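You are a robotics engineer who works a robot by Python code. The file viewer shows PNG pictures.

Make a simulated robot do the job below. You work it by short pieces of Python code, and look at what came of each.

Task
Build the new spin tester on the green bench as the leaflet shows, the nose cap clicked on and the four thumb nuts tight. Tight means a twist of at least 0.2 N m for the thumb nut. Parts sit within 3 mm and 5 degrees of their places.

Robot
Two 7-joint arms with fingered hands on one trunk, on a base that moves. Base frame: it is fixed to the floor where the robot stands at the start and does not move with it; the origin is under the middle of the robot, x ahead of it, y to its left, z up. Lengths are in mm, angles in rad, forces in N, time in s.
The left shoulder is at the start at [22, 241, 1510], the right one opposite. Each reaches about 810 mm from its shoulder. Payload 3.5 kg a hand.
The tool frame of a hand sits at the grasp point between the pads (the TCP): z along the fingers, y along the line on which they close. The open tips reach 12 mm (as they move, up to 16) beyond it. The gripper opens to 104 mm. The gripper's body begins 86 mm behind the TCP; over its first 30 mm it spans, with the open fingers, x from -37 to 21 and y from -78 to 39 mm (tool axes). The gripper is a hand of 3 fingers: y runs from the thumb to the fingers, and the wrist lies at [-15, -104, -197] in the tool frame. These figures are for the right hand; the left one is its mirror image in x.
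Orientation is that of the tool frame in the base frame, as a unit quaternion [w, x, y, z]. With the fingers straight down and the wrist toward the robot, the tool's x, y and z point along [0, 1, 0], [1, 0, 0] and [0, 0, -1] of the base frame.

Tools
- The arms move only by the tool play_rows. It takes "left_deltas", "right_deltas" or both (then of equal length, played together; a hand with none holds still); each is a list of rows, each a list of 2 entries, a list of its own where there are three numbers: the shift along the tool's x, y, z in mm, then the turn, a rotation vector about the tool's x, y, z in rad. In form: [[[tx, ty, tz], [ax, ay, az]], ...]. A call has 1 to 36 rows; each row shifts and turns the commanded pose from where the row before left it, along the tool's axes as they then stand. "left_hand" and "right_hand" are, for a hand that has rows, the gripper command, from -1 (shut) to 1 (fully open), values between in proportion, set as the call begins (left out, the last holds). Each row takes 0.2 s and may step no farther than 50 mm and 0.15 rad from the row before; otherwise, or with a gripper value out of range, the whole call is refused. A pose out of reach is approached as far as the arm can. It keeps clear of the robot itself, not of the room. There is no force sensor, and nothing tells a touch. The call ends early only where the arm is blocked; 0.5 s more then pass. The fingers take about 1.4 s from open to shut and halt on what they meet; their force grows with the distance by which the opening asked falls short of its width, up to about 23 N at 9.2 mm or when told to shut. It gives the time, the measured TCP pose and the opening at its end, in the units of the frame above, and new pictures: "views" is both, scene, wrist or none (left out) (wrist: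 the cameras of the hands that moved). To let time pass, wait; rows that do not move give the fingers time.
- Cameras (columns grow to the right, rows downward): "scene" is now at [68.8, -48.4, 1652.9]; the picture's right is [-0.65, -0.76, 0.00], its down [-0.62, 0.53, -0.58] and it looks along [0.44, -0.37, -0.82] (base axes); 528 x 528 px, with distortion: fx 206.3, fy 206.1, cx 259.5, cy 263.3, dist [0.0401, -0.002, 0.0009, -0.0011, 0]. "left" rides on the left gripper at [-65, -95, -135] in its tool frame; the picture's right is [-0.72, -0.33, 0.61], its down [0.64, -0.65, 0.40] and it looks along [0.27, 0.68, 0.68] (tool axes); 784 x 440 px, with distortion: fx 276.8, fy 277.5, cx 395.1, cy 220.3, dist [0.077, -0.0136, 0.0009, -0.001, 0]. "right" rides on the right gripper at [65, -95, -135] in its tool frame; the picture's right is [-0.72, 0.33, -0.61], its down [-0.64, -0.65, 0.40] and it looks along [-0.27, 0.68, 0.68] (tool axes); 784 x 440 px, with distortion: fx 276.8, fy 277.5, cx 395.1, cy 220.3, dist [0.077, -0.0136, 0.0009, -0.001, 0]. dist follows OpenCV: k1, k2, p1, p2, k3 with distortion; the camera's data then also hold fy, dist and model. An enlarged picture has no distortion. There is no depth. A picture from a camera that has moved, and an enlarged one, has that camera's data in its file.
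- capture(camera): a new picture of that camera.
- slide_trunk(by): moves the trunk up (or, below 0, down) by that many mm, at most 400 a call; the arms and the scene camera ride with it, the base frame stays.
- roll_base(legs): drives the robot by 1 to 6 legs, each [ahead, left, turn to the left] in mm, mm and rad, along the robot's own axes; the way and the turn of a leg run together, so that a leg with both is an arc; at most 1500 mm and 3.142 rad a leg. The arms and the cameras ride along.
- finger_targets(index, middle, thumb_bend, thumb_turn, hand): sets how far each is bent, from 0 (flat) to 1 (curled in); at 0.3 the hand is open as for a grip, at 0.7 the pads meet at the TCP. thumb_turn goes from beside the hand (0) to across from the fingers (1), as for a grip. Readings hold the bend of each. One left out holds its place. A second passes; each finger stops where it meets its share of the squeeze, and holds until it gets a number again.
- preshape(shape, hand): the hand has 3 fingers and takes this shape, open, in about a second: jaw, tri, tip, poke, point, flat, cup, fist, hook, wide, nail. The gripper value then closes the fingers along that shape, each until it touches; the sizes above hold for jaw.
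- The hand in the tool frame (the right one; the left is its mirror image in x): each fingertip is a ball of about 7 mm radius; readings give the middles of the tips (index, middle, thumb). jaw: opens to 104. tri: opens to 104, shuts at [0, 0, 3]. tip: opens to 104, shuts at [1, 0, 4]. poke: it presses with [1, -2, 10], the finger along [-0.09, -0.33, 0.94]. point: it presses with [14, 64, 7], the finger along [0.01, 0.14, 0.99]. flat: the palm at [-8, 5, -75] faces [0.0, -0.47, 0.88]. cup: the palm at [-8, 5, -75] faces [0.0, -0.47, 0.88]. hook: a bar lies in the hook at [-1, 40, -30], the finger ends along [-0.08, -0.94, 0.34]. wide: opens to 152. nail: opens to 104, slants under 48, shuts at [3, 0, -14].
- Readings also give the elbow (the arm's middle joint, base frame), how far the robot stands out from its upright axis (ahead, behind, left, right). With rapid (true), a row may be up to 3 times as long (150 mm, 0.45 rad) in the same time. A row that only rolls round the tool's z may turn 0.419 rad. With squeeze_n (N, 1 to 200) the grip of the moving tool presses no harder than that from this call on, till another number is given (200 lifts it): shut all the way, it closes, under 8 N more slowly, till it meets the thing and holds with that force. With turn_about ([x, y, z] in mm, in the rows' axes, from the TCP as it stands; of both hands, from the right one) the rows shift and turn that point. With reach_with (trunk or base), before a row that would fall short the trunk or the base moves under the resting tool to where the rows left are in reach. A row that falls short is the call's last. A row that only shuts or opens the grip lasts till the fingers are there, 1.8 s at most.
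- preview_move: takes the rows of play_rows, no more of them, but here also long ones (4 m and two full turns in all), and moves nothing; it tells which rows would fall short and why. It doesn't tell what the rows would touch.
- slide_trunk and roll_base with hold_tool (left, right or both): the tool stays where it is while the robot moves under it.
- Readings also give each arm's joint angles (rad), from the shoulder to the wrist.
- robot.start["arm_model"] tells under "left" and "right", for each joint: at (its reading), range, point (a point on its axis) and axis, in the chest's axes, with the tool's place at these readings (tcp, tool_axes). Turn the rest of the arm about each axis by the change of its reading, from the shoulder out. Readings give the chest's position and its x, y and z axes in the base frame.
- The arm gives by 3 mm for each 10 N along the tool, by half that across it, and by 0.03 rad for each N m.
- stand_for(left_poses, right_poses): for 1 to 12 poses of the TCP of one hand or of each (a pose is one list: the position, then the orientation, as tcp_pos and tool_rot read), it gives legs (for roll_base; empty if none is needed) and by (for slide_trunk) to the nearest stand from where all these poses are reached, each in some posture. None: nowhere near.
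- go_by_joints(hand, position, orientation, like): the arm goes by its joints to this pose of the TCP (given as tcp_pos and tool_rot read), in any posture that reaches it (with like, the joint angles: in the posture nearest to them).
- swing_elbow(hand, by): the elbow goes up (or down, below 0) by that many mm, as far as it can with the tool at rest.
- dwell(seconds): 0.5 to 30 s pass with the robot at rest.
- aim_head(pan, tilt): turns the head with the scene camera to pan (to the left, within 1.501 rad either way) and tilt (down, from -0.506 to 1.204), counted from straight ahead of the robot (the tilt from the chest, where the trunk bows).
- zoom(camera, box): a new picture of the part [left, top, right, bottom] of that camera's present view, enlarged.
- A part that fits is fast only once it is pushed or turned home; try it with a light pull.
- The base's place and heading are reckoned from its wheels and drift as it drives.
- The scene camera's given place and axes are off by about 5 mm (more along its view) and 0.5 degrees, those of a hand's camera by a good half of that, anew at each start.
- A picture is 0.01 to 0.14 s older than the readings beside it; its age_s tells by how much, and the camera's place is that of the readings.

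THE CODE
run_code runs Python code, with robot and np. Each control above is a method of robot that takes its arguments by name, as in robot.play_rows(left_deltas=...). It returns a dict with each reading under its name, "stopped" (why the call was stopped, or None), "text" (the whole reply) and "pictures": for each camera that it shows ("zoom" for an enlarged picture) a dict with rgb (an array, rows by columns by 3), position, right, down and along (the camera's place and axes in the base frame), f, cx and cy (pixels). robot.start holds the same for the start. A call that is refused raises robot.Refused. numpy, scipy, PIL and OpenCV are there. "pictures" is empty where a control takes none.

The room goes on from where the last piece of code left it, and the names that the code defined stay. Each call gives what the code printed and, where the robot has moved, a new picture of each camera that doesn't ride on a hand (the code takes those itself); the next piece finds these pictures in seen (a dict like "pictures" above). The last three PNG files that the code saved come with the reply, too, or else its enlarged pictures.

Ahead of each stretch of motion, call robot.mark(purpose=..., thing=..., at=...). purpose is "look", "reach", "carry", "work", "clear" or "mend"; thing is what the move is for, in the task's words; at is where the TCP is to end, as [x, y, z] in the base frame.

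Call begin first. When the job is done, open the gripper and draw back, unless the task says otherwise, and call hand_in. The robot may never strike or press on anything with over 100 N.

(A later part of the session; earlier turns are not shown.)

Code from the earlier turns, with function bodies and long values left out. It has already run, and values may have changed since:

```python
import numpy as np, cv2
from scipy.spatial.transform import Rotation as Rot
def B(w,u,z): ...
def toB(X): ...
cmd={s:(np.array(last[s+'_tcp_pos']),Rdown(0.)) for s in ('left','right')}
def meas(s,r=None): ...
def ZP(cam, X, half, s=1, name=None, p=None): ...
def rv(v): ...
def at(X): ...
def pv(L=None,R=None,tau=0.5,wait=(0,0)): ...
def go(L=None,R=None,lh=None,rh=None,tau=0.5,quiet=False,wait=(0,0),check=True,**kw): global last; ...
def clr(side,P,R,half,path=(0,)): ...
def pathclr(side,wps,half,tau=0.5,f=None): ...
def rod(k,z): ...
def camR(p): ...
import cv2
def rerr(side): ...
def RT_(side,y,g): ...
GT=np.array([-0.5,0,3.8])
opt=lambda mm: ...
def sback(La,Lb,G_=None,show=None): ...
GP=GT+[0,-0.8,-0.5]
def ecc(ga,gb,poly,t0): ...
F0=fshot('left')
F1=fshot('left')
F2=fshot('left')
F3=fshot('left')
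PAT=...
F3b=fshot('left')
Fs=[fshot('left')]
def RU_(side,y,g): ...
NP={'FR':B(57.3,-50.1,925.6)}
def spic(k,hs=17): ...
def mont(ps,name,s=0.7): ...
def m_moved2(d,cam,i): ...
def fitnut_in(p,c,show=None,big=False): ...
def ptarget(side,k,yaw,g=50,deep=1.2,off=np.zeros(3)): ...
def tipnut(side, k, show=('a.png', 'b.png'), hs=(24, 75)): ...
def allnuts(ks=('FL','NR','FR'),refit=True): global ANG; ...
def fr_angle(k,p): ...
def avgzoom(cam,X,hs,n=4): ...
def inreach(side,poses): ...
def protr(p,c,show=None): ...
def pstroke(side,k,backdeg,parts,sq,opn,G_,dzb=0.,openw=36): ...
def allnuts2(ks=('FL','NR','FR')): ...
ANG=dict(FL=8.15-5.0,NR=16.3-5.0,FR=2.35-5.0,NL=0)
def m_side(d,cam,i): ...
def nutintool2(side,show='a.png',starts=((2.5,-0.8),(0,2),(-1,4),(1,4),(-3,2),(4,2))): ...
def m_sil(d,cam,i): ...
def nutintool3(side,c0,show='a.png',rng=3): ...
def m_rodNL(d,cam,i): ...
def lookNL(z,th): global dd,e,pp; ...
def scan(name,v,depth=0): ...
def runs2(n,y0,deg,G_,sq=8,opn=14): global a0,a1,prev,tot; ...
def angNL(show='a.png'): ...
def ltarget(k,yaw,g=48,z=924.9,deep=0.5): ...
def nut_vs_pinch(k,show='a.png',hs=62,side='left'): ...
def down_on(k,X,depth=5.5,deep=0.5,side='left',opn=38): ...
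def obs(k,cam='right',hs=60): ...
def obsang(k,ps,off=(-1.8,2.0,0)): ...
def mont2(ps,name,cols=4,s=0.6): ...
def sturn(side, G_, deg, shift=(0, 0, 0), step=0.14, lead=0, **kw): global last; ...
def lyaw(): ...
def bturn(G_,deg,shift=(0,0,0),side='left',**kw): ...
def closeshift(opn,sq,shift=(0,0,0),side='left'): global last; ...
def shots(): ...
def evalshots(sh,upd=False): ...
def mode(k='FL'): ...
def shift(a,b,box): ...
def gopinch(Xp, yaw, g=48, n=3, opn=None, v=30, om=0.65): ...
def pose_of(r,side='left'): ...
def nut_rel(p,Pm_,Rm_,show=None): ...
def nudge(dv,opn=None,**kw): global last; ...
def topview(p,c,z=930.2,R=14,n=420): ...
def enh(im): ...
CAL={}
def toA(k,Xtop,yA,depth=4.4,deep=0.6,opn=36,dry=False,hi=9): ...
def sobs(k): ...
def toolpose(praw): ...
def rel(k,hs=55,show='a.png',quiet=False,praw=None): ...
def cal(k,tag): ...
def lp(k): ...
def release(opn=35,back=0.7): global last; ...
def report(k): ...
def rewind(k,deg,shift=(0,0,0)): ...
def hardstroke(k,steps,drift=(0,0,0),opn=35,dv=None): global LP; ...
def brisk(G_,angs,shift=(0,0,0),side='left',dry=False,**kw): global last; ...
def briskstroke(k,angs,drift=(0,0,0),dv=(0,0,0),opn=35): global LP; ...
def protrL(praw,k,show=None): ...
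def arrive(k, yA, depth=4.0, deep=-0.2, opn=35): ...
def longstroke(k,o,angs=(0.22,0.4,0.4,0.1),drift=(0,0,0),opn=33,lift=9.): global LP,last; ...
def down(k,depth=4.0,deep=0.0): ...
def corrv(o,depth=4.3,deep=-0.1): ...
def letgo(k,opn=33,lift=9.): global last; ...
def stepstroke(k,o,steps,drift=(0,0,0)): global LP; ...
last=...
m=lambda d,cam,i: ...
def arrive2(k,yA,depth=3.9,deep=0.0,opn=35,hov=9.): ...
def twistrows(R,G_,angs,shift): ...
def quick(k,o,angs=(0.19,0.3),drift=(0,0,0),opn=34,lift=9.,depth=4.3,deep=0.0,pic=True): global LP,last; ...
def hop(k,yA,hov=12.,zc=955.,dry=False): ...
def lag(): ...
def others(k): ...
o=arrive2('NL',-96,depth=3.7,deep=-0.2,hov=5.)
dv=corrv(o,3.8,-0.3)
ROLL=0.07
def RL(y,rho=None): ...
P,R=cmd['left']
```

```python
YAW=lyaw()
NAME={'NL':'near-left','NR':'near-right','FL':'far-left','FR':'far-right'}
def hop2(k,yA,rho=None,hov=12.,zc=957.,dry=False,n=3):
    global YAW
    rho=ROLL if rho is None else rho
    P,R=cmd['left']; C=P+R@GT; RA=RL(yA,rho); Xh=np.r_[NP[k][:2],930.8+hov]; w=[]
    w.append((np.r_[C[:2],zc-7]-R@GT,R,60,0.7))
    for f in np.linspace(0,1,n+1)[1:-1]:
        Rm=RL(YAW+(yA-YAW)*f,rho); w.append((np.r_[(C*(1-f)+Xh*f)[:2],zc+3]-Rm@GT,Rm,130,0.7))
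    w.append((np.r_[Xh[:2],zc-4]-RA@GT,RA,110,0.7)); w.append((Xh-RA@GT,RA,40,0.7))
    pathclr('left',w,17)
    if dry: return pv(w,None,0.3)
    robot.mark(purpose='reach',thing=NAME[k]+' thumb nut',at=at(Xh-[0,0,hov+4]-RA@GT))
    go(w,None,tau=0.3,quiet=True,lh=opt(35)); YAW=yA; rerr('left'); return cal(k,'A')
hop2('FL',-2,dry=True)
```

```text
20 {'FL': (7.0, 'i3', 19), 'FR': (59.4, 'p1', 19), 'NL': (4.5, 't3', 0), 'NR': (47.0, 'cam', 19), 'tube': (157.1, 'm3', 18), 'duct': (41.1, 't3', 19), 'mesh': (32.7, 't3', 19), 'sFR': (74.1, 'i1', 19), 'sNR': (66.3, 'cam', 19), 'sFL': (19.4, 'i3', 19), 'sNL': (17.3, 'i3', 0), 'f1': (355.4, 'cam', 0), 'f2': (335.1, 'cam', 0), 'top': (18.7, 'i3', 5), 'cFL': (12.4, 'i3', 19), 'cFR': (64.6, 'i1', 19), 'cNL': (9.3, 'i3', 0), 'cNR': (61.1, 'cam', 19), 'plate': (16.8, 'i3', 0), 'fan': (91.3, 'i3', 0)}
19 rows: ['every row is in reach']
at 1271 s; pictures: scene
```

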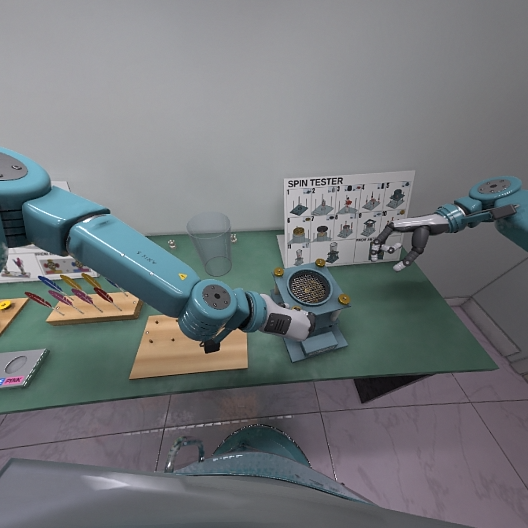

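```python
o=hop2('FL',-2)
if o['s']>0.55:
    o=down('FL',depth=2.7,deep=0.0); print(corrv(o,3.9,0).round(1))
    print('mode',mode('NL'))
```

```text
20 {'FL': (7.0, 'i3', 19), 'FR': (59.4, 'p1', 19), 'NL': (4.5, 't3', 0), 'NR': (47.0, 'cam', 19), 'tube': (157.1, 'm3', 18), 'duct': (41.1, 't3', 19), 'mesh': (32.7, 't3', 19), 'sFR': (74.1, 'i1', 19), 'sNR': (66.3, 'cam', 19), 'sFL': (19.4, 'i3', 19), 'sNL': (17.3, 'i3', 0), 'f1': (355.4, 'cam', 0), 'f2': (335.1, 'cam', 0), 'top': (18.7, 'i3', 5), 'cFL': (12.4, 'i3', 19), 'cFR': (64.6, 'i1', 19), 'cNL': (9.3, 'i3', 0), 'cNR': (61.1, 'cam', 19), 'plate': (16.8, 'i3', 0), 'fan': (91.3, 'i3', 0)}
19 rows: ['every row is in reach']
err tool [-2.2  0.4  1.3] rot [ 1.   2.1 -0.7] tips [[0.2, 23.8, 3.7], [9.4, -4.2, -47.6], [-1.0, -25.9, 3.5]] [0.56, 0.93, 0.56, 1.0] t 1275.8
score 0.66 nut at [ 48.5  95.8 930.5] | deep -2.3, nut toward index 1.2, depth -11.8 | angle 17.2
commanded point for the top centre [ 47.7  96.  931. ]
5 rows: ['every row is in reach']
err tool [-0.4 -0.3  0.6] rot [ 1.   2.1 -0.7] tips [[0.2, 23.8, 3.7], [9.4, -4.2, -47.6], [-1.0, -25.9, 3.5]] [0.56, 0.93, 0.56, 1.0] t 1277.0
score 0.76 nut at [ 47.8  94.2 931.3] | deep 2.0, nut toward index -1.4, depth 3.8 | angle 16.3
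commanded point for the top centre [ 46.4  93.9 932.1]
[-1.8 -1.5 -0. ]
mode 2.37
at 1277 s; pictures: scene, a.png
```

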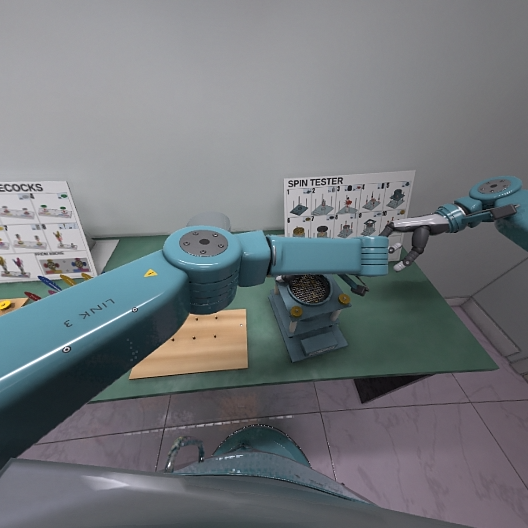

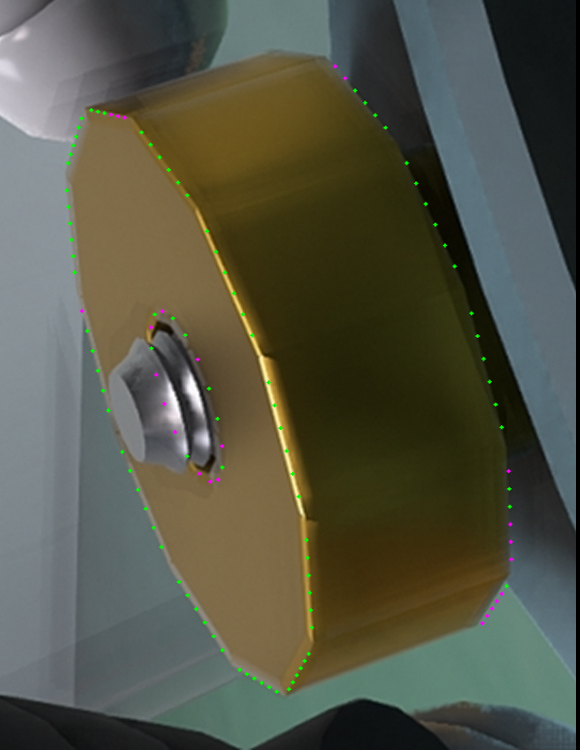

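```python
def quick2(k,o,angs=(0.14,0.244),drift=(0,0,0),opn=34,lift=9.,depth=3.9,deep=-0.1,maxc=1.9):
    global LP,last,YAW
    dv=corrv(o,depth,deep); assert np.linalg.norm(dv)<3.5,dv
    if np.linalg.norm(dv[:2])>1.1 or np.linalg.norm(dv)>maxc or np.linalg.norm(dv)<1.0:
        pre=np.r_[dv[:2]*0.9,dv[2]+1.1]
        if np.linalg.norm(pre)>0.3: nudge(pre); o=rel(k,hs=50,show=None); dv=corrv(o,depth,deep); dv[:2]*=0.6
        if np.linalg.norm(dv)>maxc: print('still off',dv.round(1)); return o
    P,R=cmd['left']; rows,Ri,dC=twistrows(R,GP,angs,drift); ta=[float(x) for x in GP]
    t_=robot.preview_move(left_deltas=rows,turn_about=ta)['text']; assert 'every row is in reach' in t_,t_
    d1=[float(v) for v in R.T@dv]; d2=[0.,0.,0.]
    if np.linalg.norm(dv)<1.05:
        ex=R.T@np.array([0,0,0.55]); d1=[float(v) for v in R.T@dv+ex*2]; d2=[float(v) for v in -ex*2]
    last=robot.play_rows(left_deltas=[[d1,[0,0,0]],[d2,[0,0,0]]],left_hand=opt(4),squeeze_n=12); P=P+dv; cmd['left']=(P,R); l1=last
    C=P+R@GP
    last=robot.play_rows(left_deltas=rows,turn_about=ta,rapid=True,left_hand=-1,squeeze_n=200); l2=last
    cmd['left']=(C+dC-Ri@GP,Ri); YAW-=np.degrees(sum(angs))
    if last['stopped']: print('!!!',last['text']); cmd['left']=meas('left')
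    e2=cmd['left'][1].T@(meas('left')[0]-cmd['left'][0])
    letgo(k,opn,lift); LP=[lp(k)]
    for l in (l1,l2): print(l['clock'],l['left_fingertips'],l['left_bend'])
    print('err at stroke end',e2.round(1))
    out=report(k); print('advance (mod 30) %.1f'%((o['ang']-out[-1]['ang']+3)%30-3)); ANG[k]=out[-1]['ang']; return out[-1]
robot.mark(purpose='work',thing='far-left thumb nut',at=at(cmd['left'][0]))
o2=quick2('FL',o,drift=(0,-0.5,0))
P,R=cmd['left']; print('end calibration',toB(P+R@GT+o2['off']).round(1))
r_=evalshots({j:ZP('scene',rod(j,927),14,2) for j in ('NR','NL')},upd=True); report('FL');
```

```text
35.4 err tool [-0.1 -2.  -0.5] rot [ 1.   2.1 -0.7] tips [[0.2, 23.8, 3.7], [9.4, -4.2, -47.6], [-1.0, -25.9, 3.5]] [0.56, 0.93, 0.56, 1.0] t 1277.5
score 0.74 nut at [ 46.2  92.9 931.9] | deep -0.0, nut toward index -0.1, depth 1.8 | angle 16.3
still off [-0.1 -0.  -2.1]
end calibration [ 46.5  94.1 931.1]
NR (-46.3,-48.0) s0.66 ang 23.6 (+0.1) pr 2.37 | NL (-70.2,69.3) s0.67 ang 29.6 (+0.2) pr 2.33 heading 11.4
Traceback (most recent call last):
  File "code557", line 26, in <module>
    r_=evalshots({j:ZP('scene',rod(j,927),14,2) for j in ('NR','NL')},upd=True); report('FL');
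                                                                                 ~~~~~~^^^^^^
  File "code513", line 15, in report
    out=[rel(k,praw=p,show='t%d.png'%i) for i,p in enumerate(LP)]
         ~~~^^^^^^^^^^^^^^^^^^^^^^^^^^^
  File "code512", line 12, in rel
    if show: fit(m,d,[p],Ss=(3,),quiet=True,show=show)
             ~~~^^^^^^^^^^^^^^^^^^^^^^^^^^^^^^^^^^^^^^
  File "code25", line 55, in fit
    H_=max(i.shape[0] for i in ims); save(np.hstack([np.pad(i,((0,H_-i.shape[0]),(0,4),(0,0))) for i in ims]),show)
ValueError: max() iterable argument is empty
at 1278 s; pictures: scene, 4359_zoom.png, 4361_zoom.png, 4363_zoom.png
```

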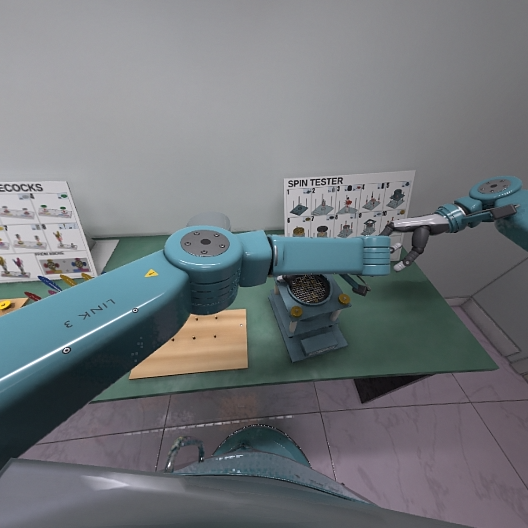

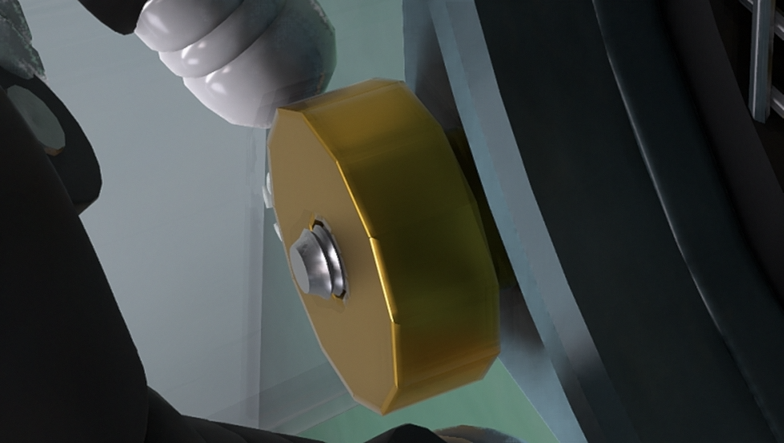

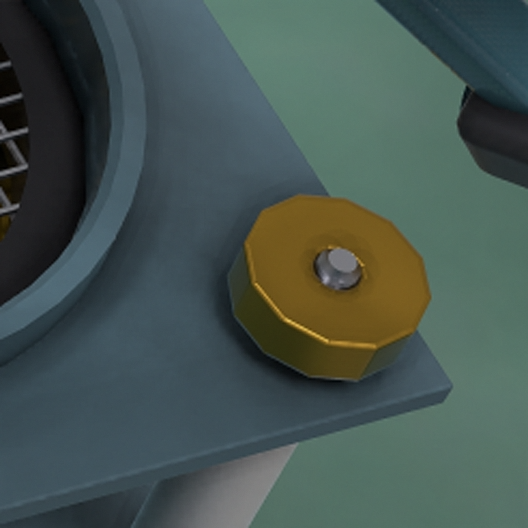

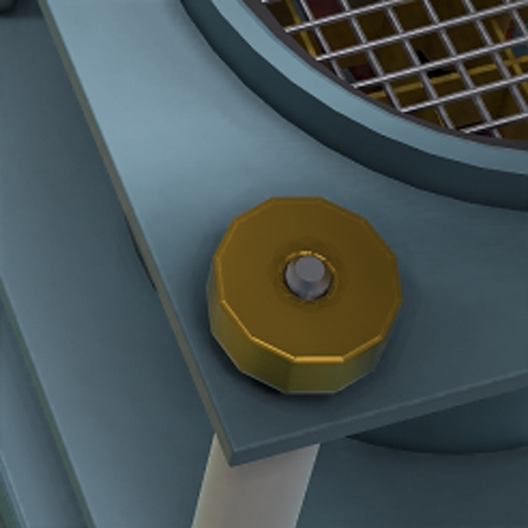

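```python
o=dict(o2); o['depth']=2.5
o2=quick2('FL',o,drift=(0,-0.5,0))
P,R=cmd['left']; print('end calibration',toB(P+R@GT+o2['off']).round(1))
r_=evalshots({j:ZP('scene',rod(j,927),14,2) for j in ('NR','NL')},upd=True); report('FL');
```

```text
err tool [-0.2  0.3  0.4] rot [-0.4  1.1 -1.5] tips [[-0.3, 24.9, 4.5], [8.1, -4.0, -46.6], [-1.0, -24.3, 3.1]] [0.56, 0.93, 0.57, 1.0] t 1281.4
1278.4 [[-0.1, 19.0, 3.7], [9.4, -4.2, -47.6], [0.3, -17.6, 2.8]] [0.6, 0.93, 0.62, 1.0]
1279.4 [[-1.3, 17.1, 5.1], [8.6, -1.9, -55.5], [-4.0, -14.6, 2.2]] [0.61, 0.98, 0.63, 1.0]
err at stroke end [ 1.8 -2.3  1.1]
score 0.74 nut at [ 48.5  94.7 928.9] | deep -2.7, nut toward index 1.4, depth -6.7 | angle 17.1
advance (mod 30) -0.8
end calibration [ 48.3  95.3 930.3]
NR (-46.2,-48.1) s0.32 ang 24.5 (+0.9) pr 2.28 | NL (-70.0,69.6) s0.66 ang 29.6 (+0.0) pr 2.35 heading 11.4
score 0.74 nut at [ 48.5  94.7 928.9] | deep -2.7, nut toward index 1.4, depth -6.7 | angle 17.1
at 1281 s; pictures: scene, a.png
```

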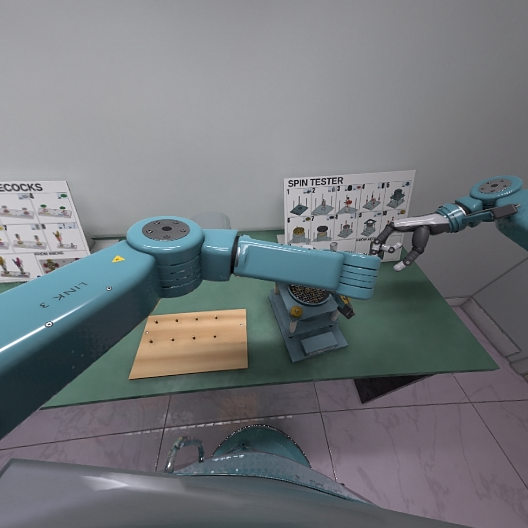

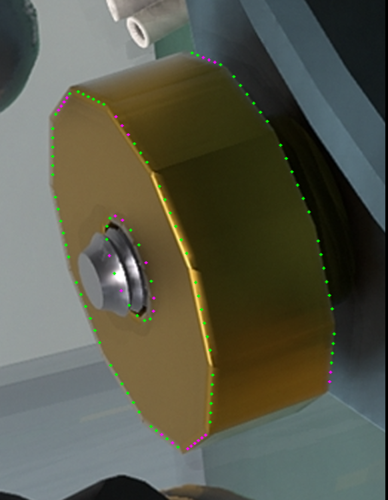

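```python
for n_ in ('F0','F1','F2','F3','F3b','F4'):
    f=globals().get(n_)
    try:
        P_,R_=toolpose(f['n'])
        if n_=='F0': Pz,Rz_=P_,R_
        print(n_,f['r'].get('clock'),(P_-Pz).round(2),(1000*Rot.from_matrix(R_@Rz_.T).as_rotvec()).round(1),f['r'].get('left_fingertips'),list(f.keys()))
    except Exception as e: print(n_,type(f),e)
try:
    for i,f in enumerate(Fs):
        P_,R_=toolpose(f['n']); print(i,f['r'].get('clock'),f['r'].get('left_fingertips'),f['r'].get('left_width'))
except Exception as e: print(e)
```

```text
F0 838.1 [0. 0. 0.] [0. 0. 0.] [[-0.2, 25.1, 3.6], [8.2, -2.8, -47.5], [-0.2, -25.6, 2.9]] ['p', 'pose', 'n', 'r']
F1 840.0 [ 0.1  0.  -0.1] [-0.3 -0.   0.2] [[-0.5, 17.4, 3.8], [8.5, -3.1, -54.2], [-0.3, -18.0, 2.0]] ['p', 'pose', 'n', 'r']
F2 840.8 [ 0.4 -0.6  0.5] [-0.9  3.3 -9.5] [[-0.5, 17.4, 3.8], [8.3, -1.6, -58.5], [-0.9, -18.0, 2.3]] ['p', 'pose', 'n', 'r']
F3 841.8 [ 0.4 -0.3  2.1] [-0.9  3.5 -4.9] [[0.5, 16.6, 4.2], [8.3, -1.6, -58.5], [-0.4, -18.0, 3.4]] ['p', 'pose', 'n', 'r']
F3b 842.8 [ 0.7 -0.4  2.2] [-1.3  3.2 -4.4] [[-1.2, 15.9, 3.7], [8.3, -1.6, -58.5], [-0.4, -18.0, 3.4]] ['p', 'pose', 'n', 'r']
F4 852.9 [-0.5 -0.9 -0.6] [-2.9  6.3 -2.5] [[0.0, 26.9, 3.1], [9.1, -4.5, -49.2], [0.2, -27.0, 2.9]] ['p', 'pose', 'n', 'r']
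0 848.2 [[-2.1, 12.3, 2.6], [9.4, -3.0, -55.8], [-0.2, -14.9, 1.8]] 17.4
1 849.1 [[-2.1, 12.3, 2.6], [9.6, -2.1, -58.5], [-1.1, -14.2, 1.8]] 17.1
2 850.2 [[-0.6, 13.3, 4.4], [9.6, -2.1, -58.5], [-1.4, -13.2, 1.8]] 16.8
3 851.4 [[-0.3, 11.7, 4.7], [9.6, -2.1, -58.5], [-1.2, -13.1, 2.8]] 13.7
at 1281 s; pictures: none, as the robot has not moved
```

```python
for a,b,n in ((F0,F1,'close'),(F1,F2,'lift'),(F1,F3,'lift+1s'),(F1,F3b,'lift+2s')):
    print(n,end=' '); 
    try: sback(a,b)
    except Exception as e: print(e)
Gy=lambda f:cv2.cvtColor(f['n']['rgb'],cv2.COLOR_RGB2GRAY).astype(np.float32)
sc=F1['n']['f']/175
for a,b,n in ((F1,F2,'lift'),(F1,F3,'lift+1s'),(F1,F3b,'lift+2s')):
    print(n,{k:(ecc(Gy(a),Gy(b),v,[0.3,0.2])[0]/sc).round(2) for k,v in PAT.items()})
Rc=camR(F1['n']); print('up in image',(Rc@np.array([0,0,1.])).round(2))
print([f['n'].get('age_s') for f in (F1,F2,F3)])
```

```text
close spring-back rot (mrad) [-0.3 -0.1  0.2] shift [ 0.1 -0.1 -0.1] tool [0.  0.2 0.1] n [85, 82, 4, 0] median err 0.02 -> torque about z -0.01 Nm
lift spring-back rot (mrad) [ 1.7  2.8 -7. ] shift [ 0.4 -0.1  1.2] tool [ 1.2  0.1 -0.5] n [68, 83, 6, 0] median err 0.04 -> torque about z 0.23 Nm
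lift+1s spring-back rot (mrad) [ 2.2  3.3 -5. ] shift [0.7 0.  2. ] tool [ 1.9  0.1 -0.8] n [54, 83, 6, 0] median err 0.04 -> torque about z 0.17 Nm
lift+2s spring-back rot (mrad) [ 1.8  3.  -4.6] shift [ 1.  -0.1  2.1] tool [ 2.2  0.3 -0.7] n [53, 83, 6, 0] median err 0.03 -> torque about z 0.15 Nm
lift {'thumb': array([ 0.5, -0.3]), 'index': array([0.1, 0. ]), 'nut': array([ 1.2, -0.4]), 'palm': array([-0. , -0.1])}
lift+1s {'thumb': array([ 0.9, -0.4]), 'index': array([0.1, 0. ]), 'nut': array([ 1.9, -0.7]), 'palm': array([-0.1, -0.1])}
lift+2s {'thumb': array([ 0.9, -0.3]), 'index': array([ 0.5, -0.6]), 'nut': array([ 2. , -0.8]), 'palm': array([-0.1, -0.1])}
up in image [-0.9  0.2 -0.2]
[0.045, 0.03, 0.032]
at 1281 s; pictures: none, as the robot has not moved
```

```python
def arrive3(k,yA,rho=None,depth=2.7,deep=0.0,opn=35,hov=6.):
    global YAW
    P,R=cmd['left']; C=P+R@GT; RA=RL(yA,rho); h=RA[:,2]*[1,1,0]; h/=np.linalg.norm(h); Xp=CAL[k,'A']+h*deep-[0,0,depth]; w=[]
    zt=CAL[k,'A'][2]+hov
    for f,g in ((0.5,0.3),(1,1)):
        Ri=RL(YAW+(yA-YAW)*f,rho); Xi=C*(1-f)+Xp*f; Xi[2]=C[2]*(1-g)+zt*g; w.append((Xi-Ri@GT,Ri,50,0.7))
    w.append((Xp-RA@GT,RA,30))
    go(w,None,tau=0.25,quiet=True,lh=opt(opn)); YAW=yA; rerr('left')
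    return cal(k,'A')
CAL['FL','A']=B(46.5,94.0,931.9)
robot.mark(purpose='work',thing='far-left thumb nut',at=at(NP['FL']))
o=arrive3('FL',-1,depth=2.6)
dv=corrv(o,3.8,-0.1); print(dv.round(1))
```

```text
6 rows: ['every row is in reach']
err tool [-0.8  1.2  0.2] rot [-0.2 -2.2 -1.3] tips [[-0.3, 24.9, 4.5], [8.1, -4.0, -46.6], [-1.0, -24.3, 3.1]] [0.56, 0.93, 0.57, 1.0] t 1282.9
score 0.81 nut at [ 46.8  96.1 930.5] | deep -1.5, nut toward index -0.2, depth 1.9 | angle 16.7
commanded point for the top centre [ 46.4  95.5 931.2]
[ 0.1  1.4 -1.9]
at 1283 s; pictures: scene, a.png
```

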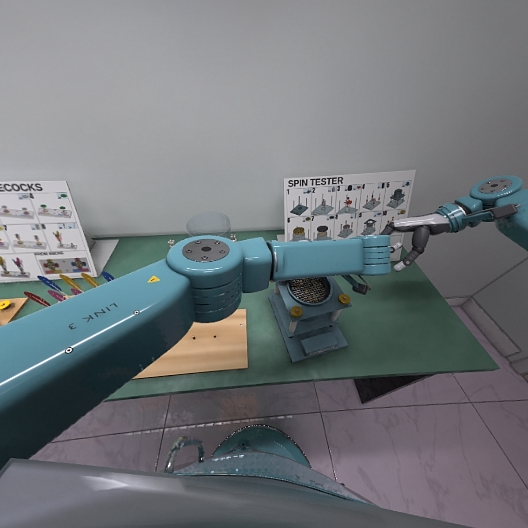

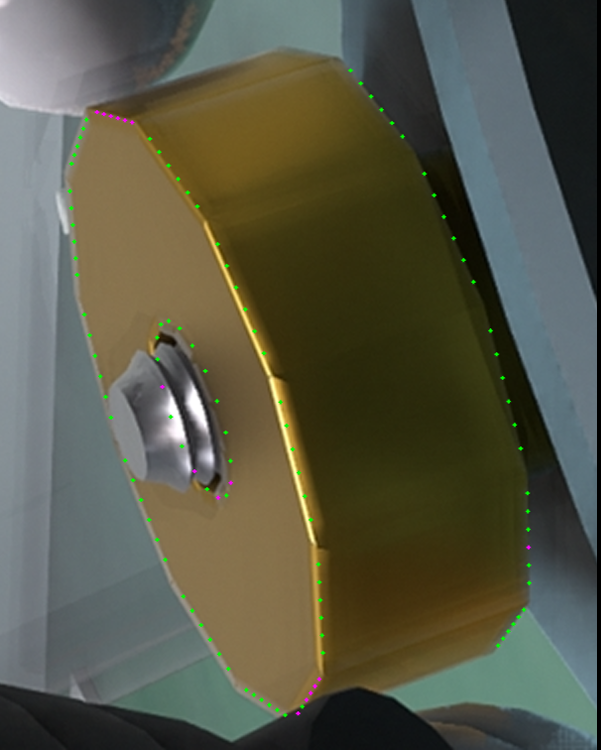

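```python
o['deep']=-0.7; o['depth']=2.3
o2=quick2('FL',o,angs=(0.08,0.37),drift=(0.6,0.2,-0.2),depth=3.8)
r_=evalshots({j:ZP('scene',rod(j,927),14,2) for j in ('NL',)},upd=True); report('FL');
```

```text
err tool [0.6 0.8 0.4] rot [-0.   0.2 -2.4] tips [[0.1, 23.5, 3.9], [9.3, -4.0, -47.2], [0.2, -25.1, 3.4]] [0.56, 0.93, 0.56, 1.0] t 1286.9
1283.8 [[-0.8, 18.2, 4.3], [8.1, -4.0, -46.6], [0.0, -18.2, 3.7]] [0.61, 0.93, 0.62, 1.0]
1284.8 [[-0.3, 17.0, 4.3], [8.8, -4.2, -55.7], [-4.7, -14.8, 1.9]] [0.61, 0.99, 0.63, 1.0]
err at stroke end [ 1.  -1.5  1.2]
score 0.73 nut at [ 48.9  95.2 931. ] | deep -1.1, nut toward index 1.1, depth -6.0 | angle 16.4
advance (mod 30) 0.3
NL (-70.0,69.5) s0.64 ang 29.9 (+0.3) pr 2.32 heading 11.4
score 0.73 nut at [ 48.9  95.2 931. ] | deep -1.1, nut toward index 1.1, depth -6.0 | angle 16.4
at 1287 s; pictures: scene, a.png
```

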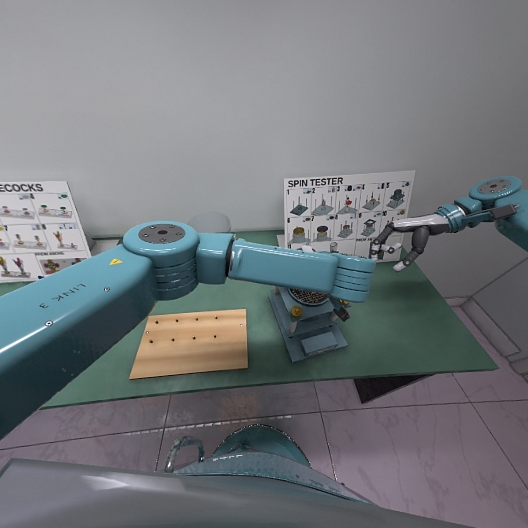

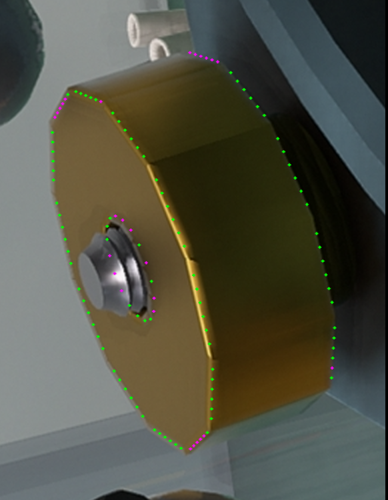

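```python
ok=hop2('NR',-60,rho=0.09,dry=True,n=2)
if ok:
    o=hop2('NR',-60,rho=0.09,n=2)
    if o['s']>0.55:
        CAL['NR','A']=0.5*CAL['NR','A']+0.5*B(-45.3,-47.6,930.3)
        o=down('NR',depth=2.6,deep=0.0); print(corrv(o,3.8,-0.1).round(1))
```

```text
13 {'FL': (5.9, 'i3', 0), 'FR': (56.2, 'i1', 4), 'NL': (58.1, 't2', 5), 'NR': (8.2, 'i3', 12), 'tube': (162.2, 'm3', 0), 'duct': (36.9, 'i3', 3), 'mesh': (28.9, 'i3', 3), 'sFR': (63.9, 'i2', 4), 'sNR': (19.0, 'i3', 12), 'sFL': (14.4, 'i3', 0), 'sNL': (68.8, 't2', 5), 'f1': (427.8, 't3', 0), 'f2': (425.0, 't3', 0), 'top': (13.3, 'i3', 3), 'cFL': (7.4, 'i3', 0), 'cFR': (54.8, 'i2', 4), 'cNL': (60.2, 't2', 5), 'cNR': (12.1, 'i3', 12), 'plate': (11.1, 'i3', 0), 'fan': (91.0, 't3', 12)}
12 rows: ['every row is in reach']
13 {'FL': (5.9, 'i3', 0), 'FR': (56.2, 'i1', 4), 'NL': (58.1, 't2', 5), 'NR': (8.2, 'i3', 12), 'tube': (162.2, 'm3', 0), 'duct': (36.9, 'i3', 3), 'mesh': (28.9, 'i3', 3), 'sFR': (63.9, 'i2', 4), 'sNR': (19.0, 'i3', 12), 'sFL': (14.4, 'i3', 0), 'sNL': (68.8, 't2', 5), 'f1': (427.8, 't3', 0), 'f2': (425.0, 't3', 0), 'top': (13.3, 'i3', 3), 'cFL': (7.4, 'i3', 0), 'cFR': (54.8, 'i2', 4), 'cNL': (60.2, 't2', 5), 'cNR': (12.1, 'i3', 12), 'plate': (11.1, 'i3', 0), 'fan': (91.0, 't3', 12)}
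12 rows: ['every row is in reach']
err tool [-0.8  0.  -0.6] rot [-1.1  3.2 -1.3] tips [[0.1, 23.5, 3.9], [9.3, -4.0, -47.2], [0.6, -26.3, 2.5]] [0.56, 0.93, 0.56, 1.0] t 1289.7
score 0.77 nut at [-47.  -48.  931.4] | deep -0.3, nut toward index 0.3, depth -11.0 | angle 24.0
commanded point for the top centre [-46.4 -47.3 931.8]
5 rows: ['every row is in reach']
err tool [-1.7 -0.5 -0.8] rot [-1.1  3.2 -1.3] tips [[0.1, 23.5, 3.9], [9.3, -4.0, -47.2], [0.6, -26.3, 2.5]] [0.56, 0.93, 0.56, 1.0] t 1291.0
score 0.69 nut at [-45.3 -47.8 931.3] | deep -0.6, nut toward index -0.2, depth 2.6 | angle 23.9
commanded point for the top centre [-45.3 -47.2 931. ]
[ 0.4  0.3 -1.2]
at 1291 s; pictures: scene, a.png
```

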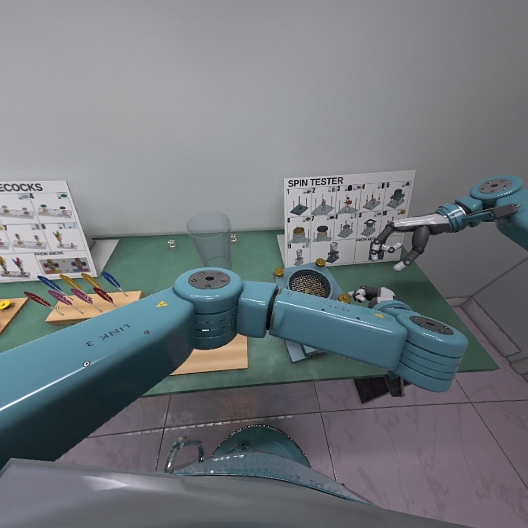

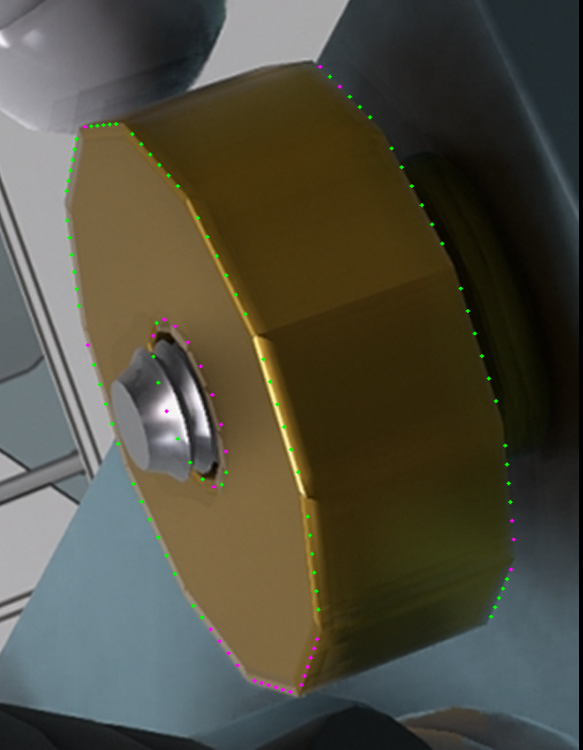

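```python
robot.mark(purpose='work',thing='near-right thumb nut',at=at(cmd['left'][0]))
o['deep']=-0.45
o2=quick2('NR',o,angs=(0.09,0.345),drift=(0.2,-0.3,0.4),depth=3.7)
r_=evalshots({j:ZP('scene',rod(j,927),14,2) for j in ('FL','FR')},upd=True); report('NR');
```

```text
err tool [-1.6  0.1  0.3] rot [-4.4 -1.  -2.9] tips [[-3.5, 23.2, 3.9], [9.3, -4.3, -49.7], [-2.2, -24.0, 3.8]] [0.57, 0.94, 0.58, 1.0] t 1294.2
1291.9 [[0.0, 19.1, 4.0], [9.3, -4.0, -47.2], [1.0, -19.6, 3.0]] [0.6, 0.93, 0.61, 1.0]
1292.9 [[-9.2, 17.2, 4.1], [8.7, -3.8, -53.6], [-6.6, -15.5, 1.9]] [0.62, 0.97, 0.62, 0.98]
err at stroke end [ 6.2 -0.6 -0.5]
score 0.79 nut at [-46.  -47.  932.5] | deep 2.6, nut toward index 1.2, depth -8.8 | angle 13.0
advance (mod 30) 10.9
FL (47.2,93.7) s0.76 ang 16.7 (+0.4) pr 2.41 | FR (71.1,-23.9) s0.66 ang 26.6 (+0.9) pr 2.41 heading 11.4
score 0.79 nut at [-46.  -47.  932.5] | deep 2.6, nut toward index 1.2, depth -8.8 | angle 13.0
at 1294 s; pictures: scene, a.png
```

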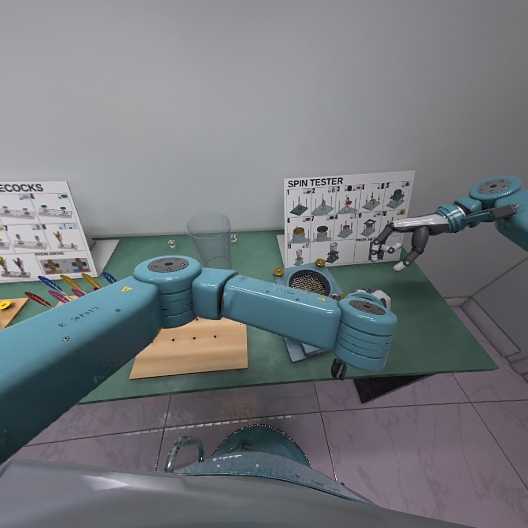

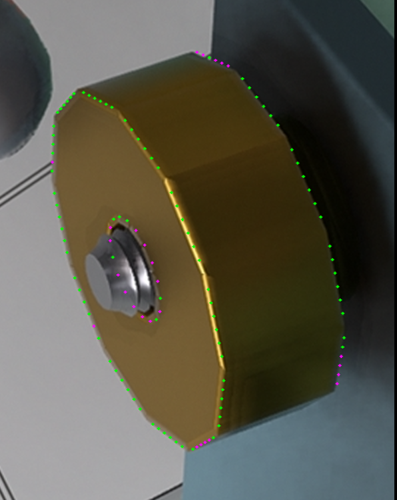

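```python
CAL['NR','A']=B(-45.6,-47.2,931.2)
robot.mark(purpose='work',thing='near-right thumb nut',at=at(NP['NR']))
o=arrive3('NR',-60,rho=0.09,depth=2.6)
dv=corrv(o,3.8,-0.1); print(dv.round(1))
```

```text
6 rows: ['every row is in reach']
err tool [ 0.2 -2.  -0.3] rot [-0.2  1.6 -3.3] tips [[-1.3, 25.0, 4.1], [9.2, -4.1, -47.8], [-0.3, -24.8, 3.2]] [0.56, 0.93, 0.56, 1.0] t 1295.9
score 0.77 nut at [-46.3 -46.5 931.4] | deep 0.8, nut toward index 0.0, depth 1.8 | angle 13.1
commanded point for the top centre [-46.2 -47.8 930.4]
[-0.9 -0.3 -2. ]
at 1296 s; pictures: scene, a.png
```

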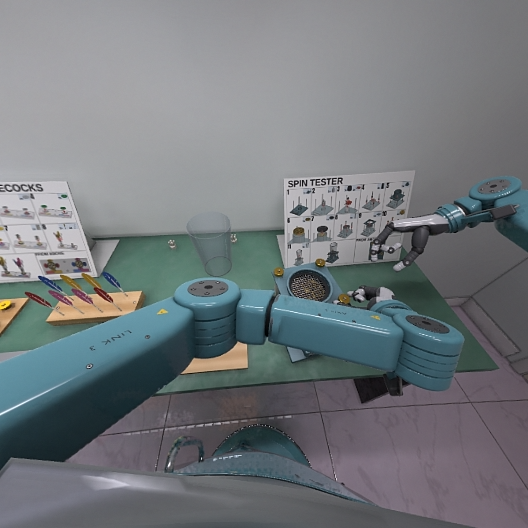

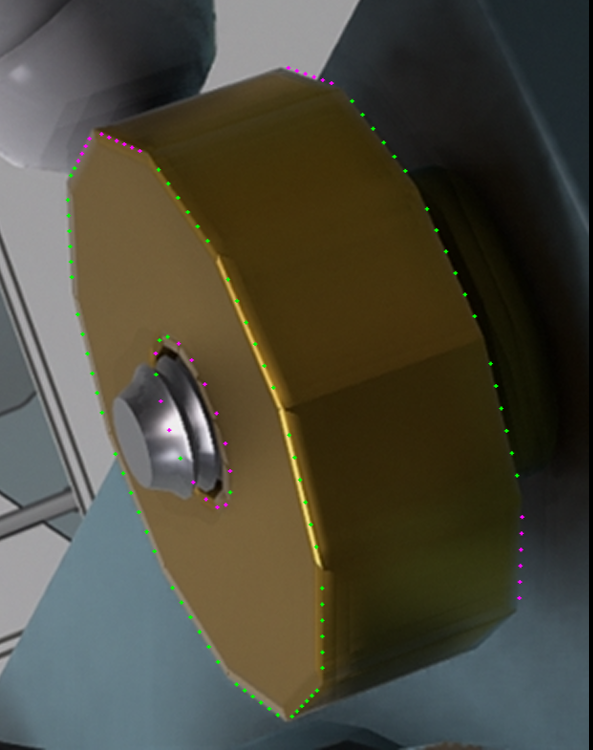

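```python
o['deep']=0.55; o['depth']=2.15
o2=quick2('NR',o,angs=(0.09,0.345),drift=(0.2,-0.3,0.2),depth=3.8)
r_=evalshots({j:ZP('scene',rod(j,927),14,2) for j in ('FL','FR')},upd=True); report('NR');
```

```text
err tool [-1.9  0.  -0.8] rot [-4.   1.4  1.8] tips [[-0.4, 25.1, 4.0], [9.2, -4.0, -47.8], [-0.5, -25.1, 2.8]] [0.55, 0.93, 0.57, 1.0] t 1299.8
1296.8 [[-0.8, 18.7, 4.8], [9.2, -4.1, -47.8], [-0.3, -19.1, 3.5]] [0.6, 0.93, 0.61, 1.0]
1297.8 [[-0.1, 17.1, 3.8], [9.0, -4.3, -56.9], [-3.9, -15.3, 1.2]] [0.61, 0.99, 0.62, 1.0]
err at stroke end [ 0.4 -1.4 -0.8]
score 0.80 nut at [-47.2 -47.  930.4] | deep -0.5, nut toward index -0.1, depth -5.2 | angle 13.2
advance (mod 30) -0.2
FL (47.2,93.7) s0.76 ang 16.9 (+0.2) pr 2.47 | FR (71.1,-23.9) s0.69 ang 26.9 (+0.3) pr 2.38 heading 11.4
score 0.80 nut at [-47.2 -47.  930.4] | deep -0.5, nut toward index -0.1, depth -5.2 | angle 13.2
at 1300 s; pictures: scene, a.png
```

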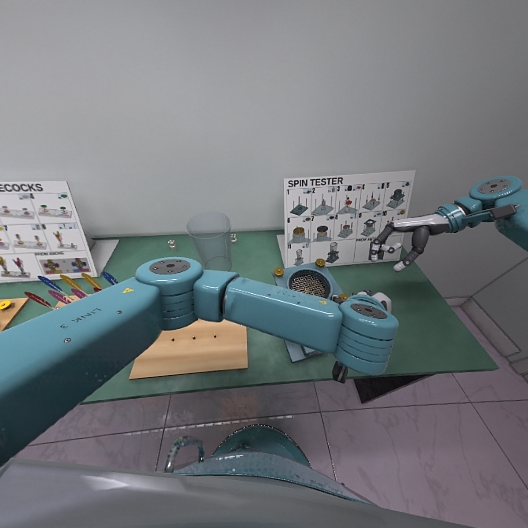

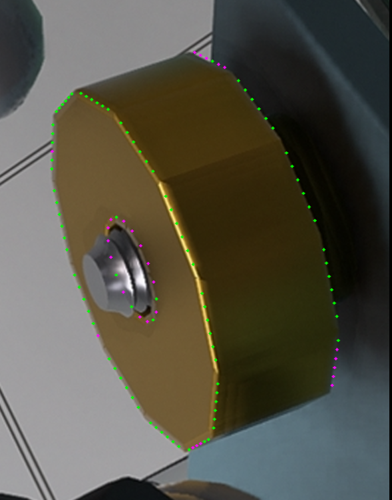

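```python
P,R=cmd['left']
for rho in (0.04,0.07):
  for y in (-88,-94,-100,-110,-116,-122,-128):
    Rt=RL(y,rho); Pt=np.r_[NP['FR'][:2],926.4]-Rt@GT
    ok,t_=inreach('left',[(P+[0,0,25],R),(Pt+[0,0,30],Rt),(Pt,Rt)]); print(rho,y,ok,end=' ')
    for hf in (10,17.5):
        c=clr('left',Pt,Rt,hf); c={kk:v for kk,v in c.items() if 'FR' not in kk}; print(hf,sorted([(v[0],kk,v[1]) for kk,v in c.items()])[:3],end=' ')
    print()
hop2('FR',-95,rho=0.06,dry=True,n=2)
```

```text
0.04 -88 True 10 [(3.0, 'plate', 't3'), (4.8, 'top', 't2'), (20.1, 'mesh', 't2')] 17.5 [(2.4, 'plate', 't3'), (4.1, 'top', 't2'), (18.7, 'mesh', 't3')] 
0.04 -94 True 10 [(3.4, 'plate', 't3'), (5.4, 'top', 't2'), (20.5, 'mesh', 't2')] 17.5 [(2.7, 'plate', 't3'), (4.8, 'top', 't2'), (19.8, 'mesh', 't3')] 
0.04 -100 True 10 [(3.9, 'plate', 't3'), (6.3, 'top', 't2'), (21.0, 'mesh', 't2')] 17.5 [(3.3, 'plate', 't3'), (5.9, 'top', 't2'), (20.9, 'mesh', 't2')] 
0.04 -110 True 10 [(2.5, 'plate', 'i3'), (8.3, 'top', 't2'), (21.5, 'mesh', 'i2')] 17.5 [(4.5, 'plate', 'i2'), (8.7, 'top', 't2'), (22.8, 'mesh', 't2')] 
0.04 -116 True 10 [(1.5, 'plate', 'i3'), (7.7, 'top', 'i2'), (19.8, 'mesh', 'i2')] 17.5 [(3.0, 'plate', 'i3'), (9.1, 'top', 'i1'), (21.4, 'mesh', 'i2')] 
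0.04 -122 True 10 [(0.7, 'plate', 'i3'), (5.5, 'top', 'i2'), (18.3, 'mesh', 'i2')] 17.5 [(1.4, 'plate', 'i3'), (6.7, 'top', 'i2'), (19.3, 'mesh', 'i2')] 
0.04 -128 True 10 [(-0.0, 'plate', 'i3'), (3.8, 'top', 'i2'), (16.9, 'mesh', 'i2')] 17.5 [(0.1, 'plate', 'i3'), (4.4, 'top', 'i2'), (17.4, 'mesh', 'i2')] 
0.07 -88 True 10 [(3.3, 'plate', 't3'), (5.4, 'top', 't2'), (20.6, 'mesh', 't3')] 17.5 [(2.9, 'plate', 't3'), (4.9, 'top', 't2'), (19.2, 'mesh', 't3')] 
0.07 -94 True 10 [(3.7, 'plate', 't3'), (6.0, 'top', 't2'), (21.1, 'mesh', 't2')] 17.5 [(3.2, 'plate', 't3'), (5.6, 'top', 't2'), (20.3, 'mesh', 't3')] 
0.07 -100 True 10 [(4.1, 'plate', 't3'), (6.8, 'top', 't2'), (21.6, 'mesh', 't2')] 17.5 [(3.8, 'plate', 't3'), (6.6, 'top', 't2'), (21.5, 'mesh', 't3')] 
0.07 -110 True 10 [(2.3, 'plate', 'i3'), (8.7, 'top', 't2'), (21.2, 'mesh', 'i2')] 17.5 [(3.9, 'plate', 'i2'), (9.2, 'top', 't2'), (23.3, 'mesh', 'i2')] 
0.07 -116 True 10 [(1.3, 'plate', 'i3'), (7.4, 'top', 'i2'), (19.4, 'mesh', 'i2')] 17.5 [(2.6, 'plate', 'i3'), (8.6, 'top', 'i1'), (20.9, 'mesh', 'i2')] 
0.07 -122 True 10 [(0.4, 'plate', 'i3'), (5.1, 'top', 'i2'), (17.9, 'mesh', 'i2')] 17.5 [(1.0, 'plate', 'i3'), (6.3, 'top', 'i2'), (18.8, 'mesh', 'i2')] 
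0.07 -128 True 10 [(-0.3, 'plate', 'i3'), (3.3, 'top', 'i2'), (16.5, 'mesh', 'i2')] 17.5 [(-0.4, 'plate', 'i3'), (3.8, 'top', 'i2'), (16.8, 'mesh', 'i2')] 
11 {'FL': (80.8, 't2', 10), 'FR': (8.0, 'i3', 10), 'NL': (46.5, 'cam', 10), 'NR': (5.3, 't3', 0), 'tube': (240.8, 't2', 9), 'duct': (33.3, 't3', 0), 'mesh': (24.6, 't3', 0), 'sFR': (19.1, 'i3', 10), 'sNR': (13.7, 'i3', 0), 'sFL': (84.7, 't2', 10), 'sNL': (65.9, 'cam', 10), 'f1': (455.9, 'cam', 10), 'f2': (445.2, 'cam', 10), 'top': (12.4, 't3', 0), 'cFL': (75.1, 't2', 10), 'cFR': (12.6, 'i3', 10), 'cNL': (60.1, 'cam', 10), 'cNR': (6.6, 'i3', 0), 'plate': (14.0, 't3', 0), 'fan': (84.3, 't3', 0)}
10 rows: ['every row is in reach']
at 1300 s; pictures: scene
```

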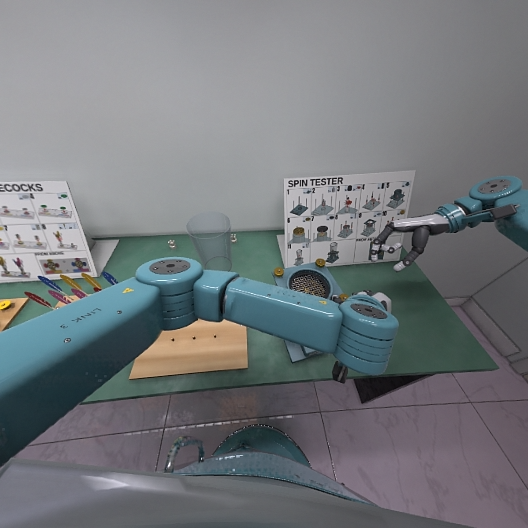

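```python
o=hop2('FR',-95,rho=0.055,n=2)
if o['s']>0.55:
    CAL['FR','A']=0.4*CAL['FR','A']+0.6*B(71.5,-23.3,930.7)
    o=down('FR',depth=2.5,deep=0.0); print(corrv(o,3.7,-0.1).round(1))
```

```text
11 {'FL': (80.6, 't2', 10), 'FR': (8.1, 'i3', 10), 'NL': (46.1, 'cam', 10), 'NR': (5.3, 't3', 0), 'tube': (240.7, 't2', 9), 'duct': (33.3, 't3', 0), 'mesh': (24.6, 't3', 0), 'sFR': (19.2, 'i3', 10), 'sNR': (13.7, 'i3', 0), 'sFL': (84.6, 't2', 10), 'sNL': (65.5, 'cam', 10), 'f1': (455.5, 'cam', 10), 'f2': (444.8, 'cam', 10), 'top': (12.4, 't3', 0), 'cFL': (74.9, 't2', 10), 'cFR': (12.7, 'i3', 10), 'cNL': (59.6, 'cam', 10), 'cNR': (6.6, 'i3', 0), 'plate': (14.0, 't3', 0), 'fan': (84.3, 't3', 0)}
10 rows: ['every row is in reach']
err tool [-0.5  0.3  0.1] rot [-1.1  2.9 -0.8] tips [[-0.4, 25.1, 4.0], [9.2, -4.0, -47.8], [0.1, -25.5, 2.7]] [0.55, 0.93, 0.56, 1.0] t 1302.3
score 0.76 nut at [ 70.9 -22.5 931.7] | deep -0.6, nut toward index 0.2, depth -11.4 | angle 26.9
commanded point for the top centre [ 71.7 -23.6 931.4]
5 rows: ['every row is in reach']
err tool [-1.   1.6  0.2] rot [-1.1  2.9 -0.8] tips [[-0.4, 25.1, 4.0], [9.2, -4.0, -47.8], [0.1, -25.5, 2.7]] [0.55, 0.93, 0.56, 1.0] t 1303.6
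score 0.74 nut at [ 71.8 -24.3 931.4] | deep -0.1, nut toward index -0.2, depth 3.4 | angle 26.7
commanded point for the top centre [ 71.7 -23.4 931.9]
[ 0.1  0.2 -0.3]
at 1304 s; pictures: scene, a.png
```

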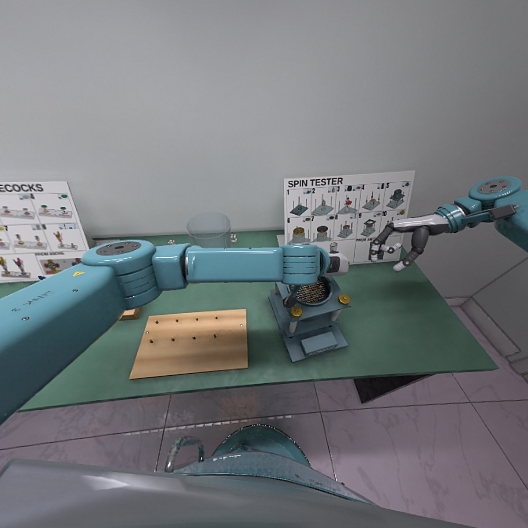

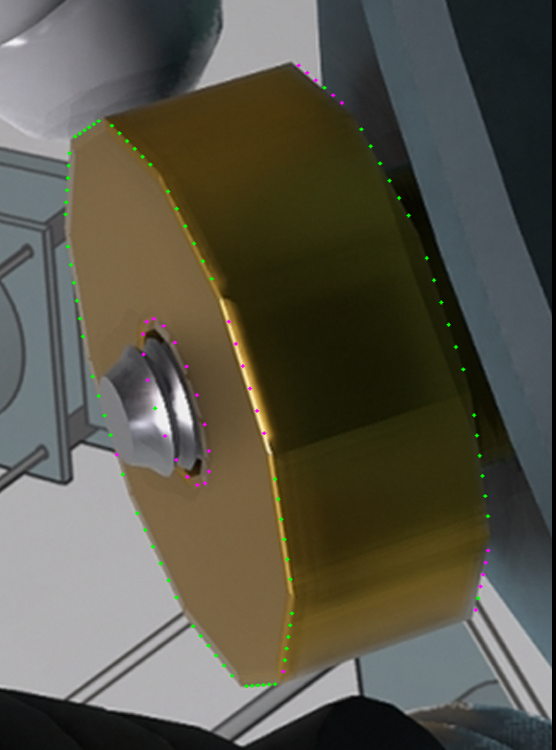

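```python
robot.mark(purpose='work',thing='far-right thumb nut',at=at(cmd['left'][0]))
o['depth']=2.62
o2=quick2('FR',o,angs=(0.1,0.35),drift=(0.1,-1.3,0.0),depth=3.7)
r_=evalshots({j:ZP('scene',rod(j,927),14,2) for j in ('NR','NL')},upd=True); report('FR');
```

```text
err tool [-1.   1.8  0.2] rot [-6.   2.4 -0.3] tips [[0.1, 25.3, 3.7], [9.1, -5.2, -50.1], [-0.2, -26.1, 3.1]] [0.56, 0.95, 0.56, 1.0] t 1306.8
1304.5 [[-0.3, 20.3, 4.1], [9.3, -3.8, -47.3], [0.4, -18.4, 3.1]] [0.59, 0.93, 0.62, 1.0]
1305.6 [[-0.4, 13.8, 3.1], [7.9, -4.1, -56.9], [-2.2, -12.4, 1.2]] [0.64, 0.99, 0.63, 1.0]
err at stroke end [ 3.3 -2.3  4.6]
score 0.77 nut at [ 73.1 -23.7 931.8] | deep 3.8, nut toward index 0.6, depth -5.1 | angle 26.9
advance (mod 30) -0.2
NR (-46.4,-48.0) s0.68 ang 13.7 (+0.5) pr 2.37 | NL (-70.2,69.4) s0.68 ang 0.4 (+0.5) pr 2.30 heading 11.4
score 0.77 nut at [ 73.1 -23.7 931.8] | deep 3.8, nut toward index 0.6, depth -5.1 | angle 26.9
at 1307 s; pictures: scene, a.png
```

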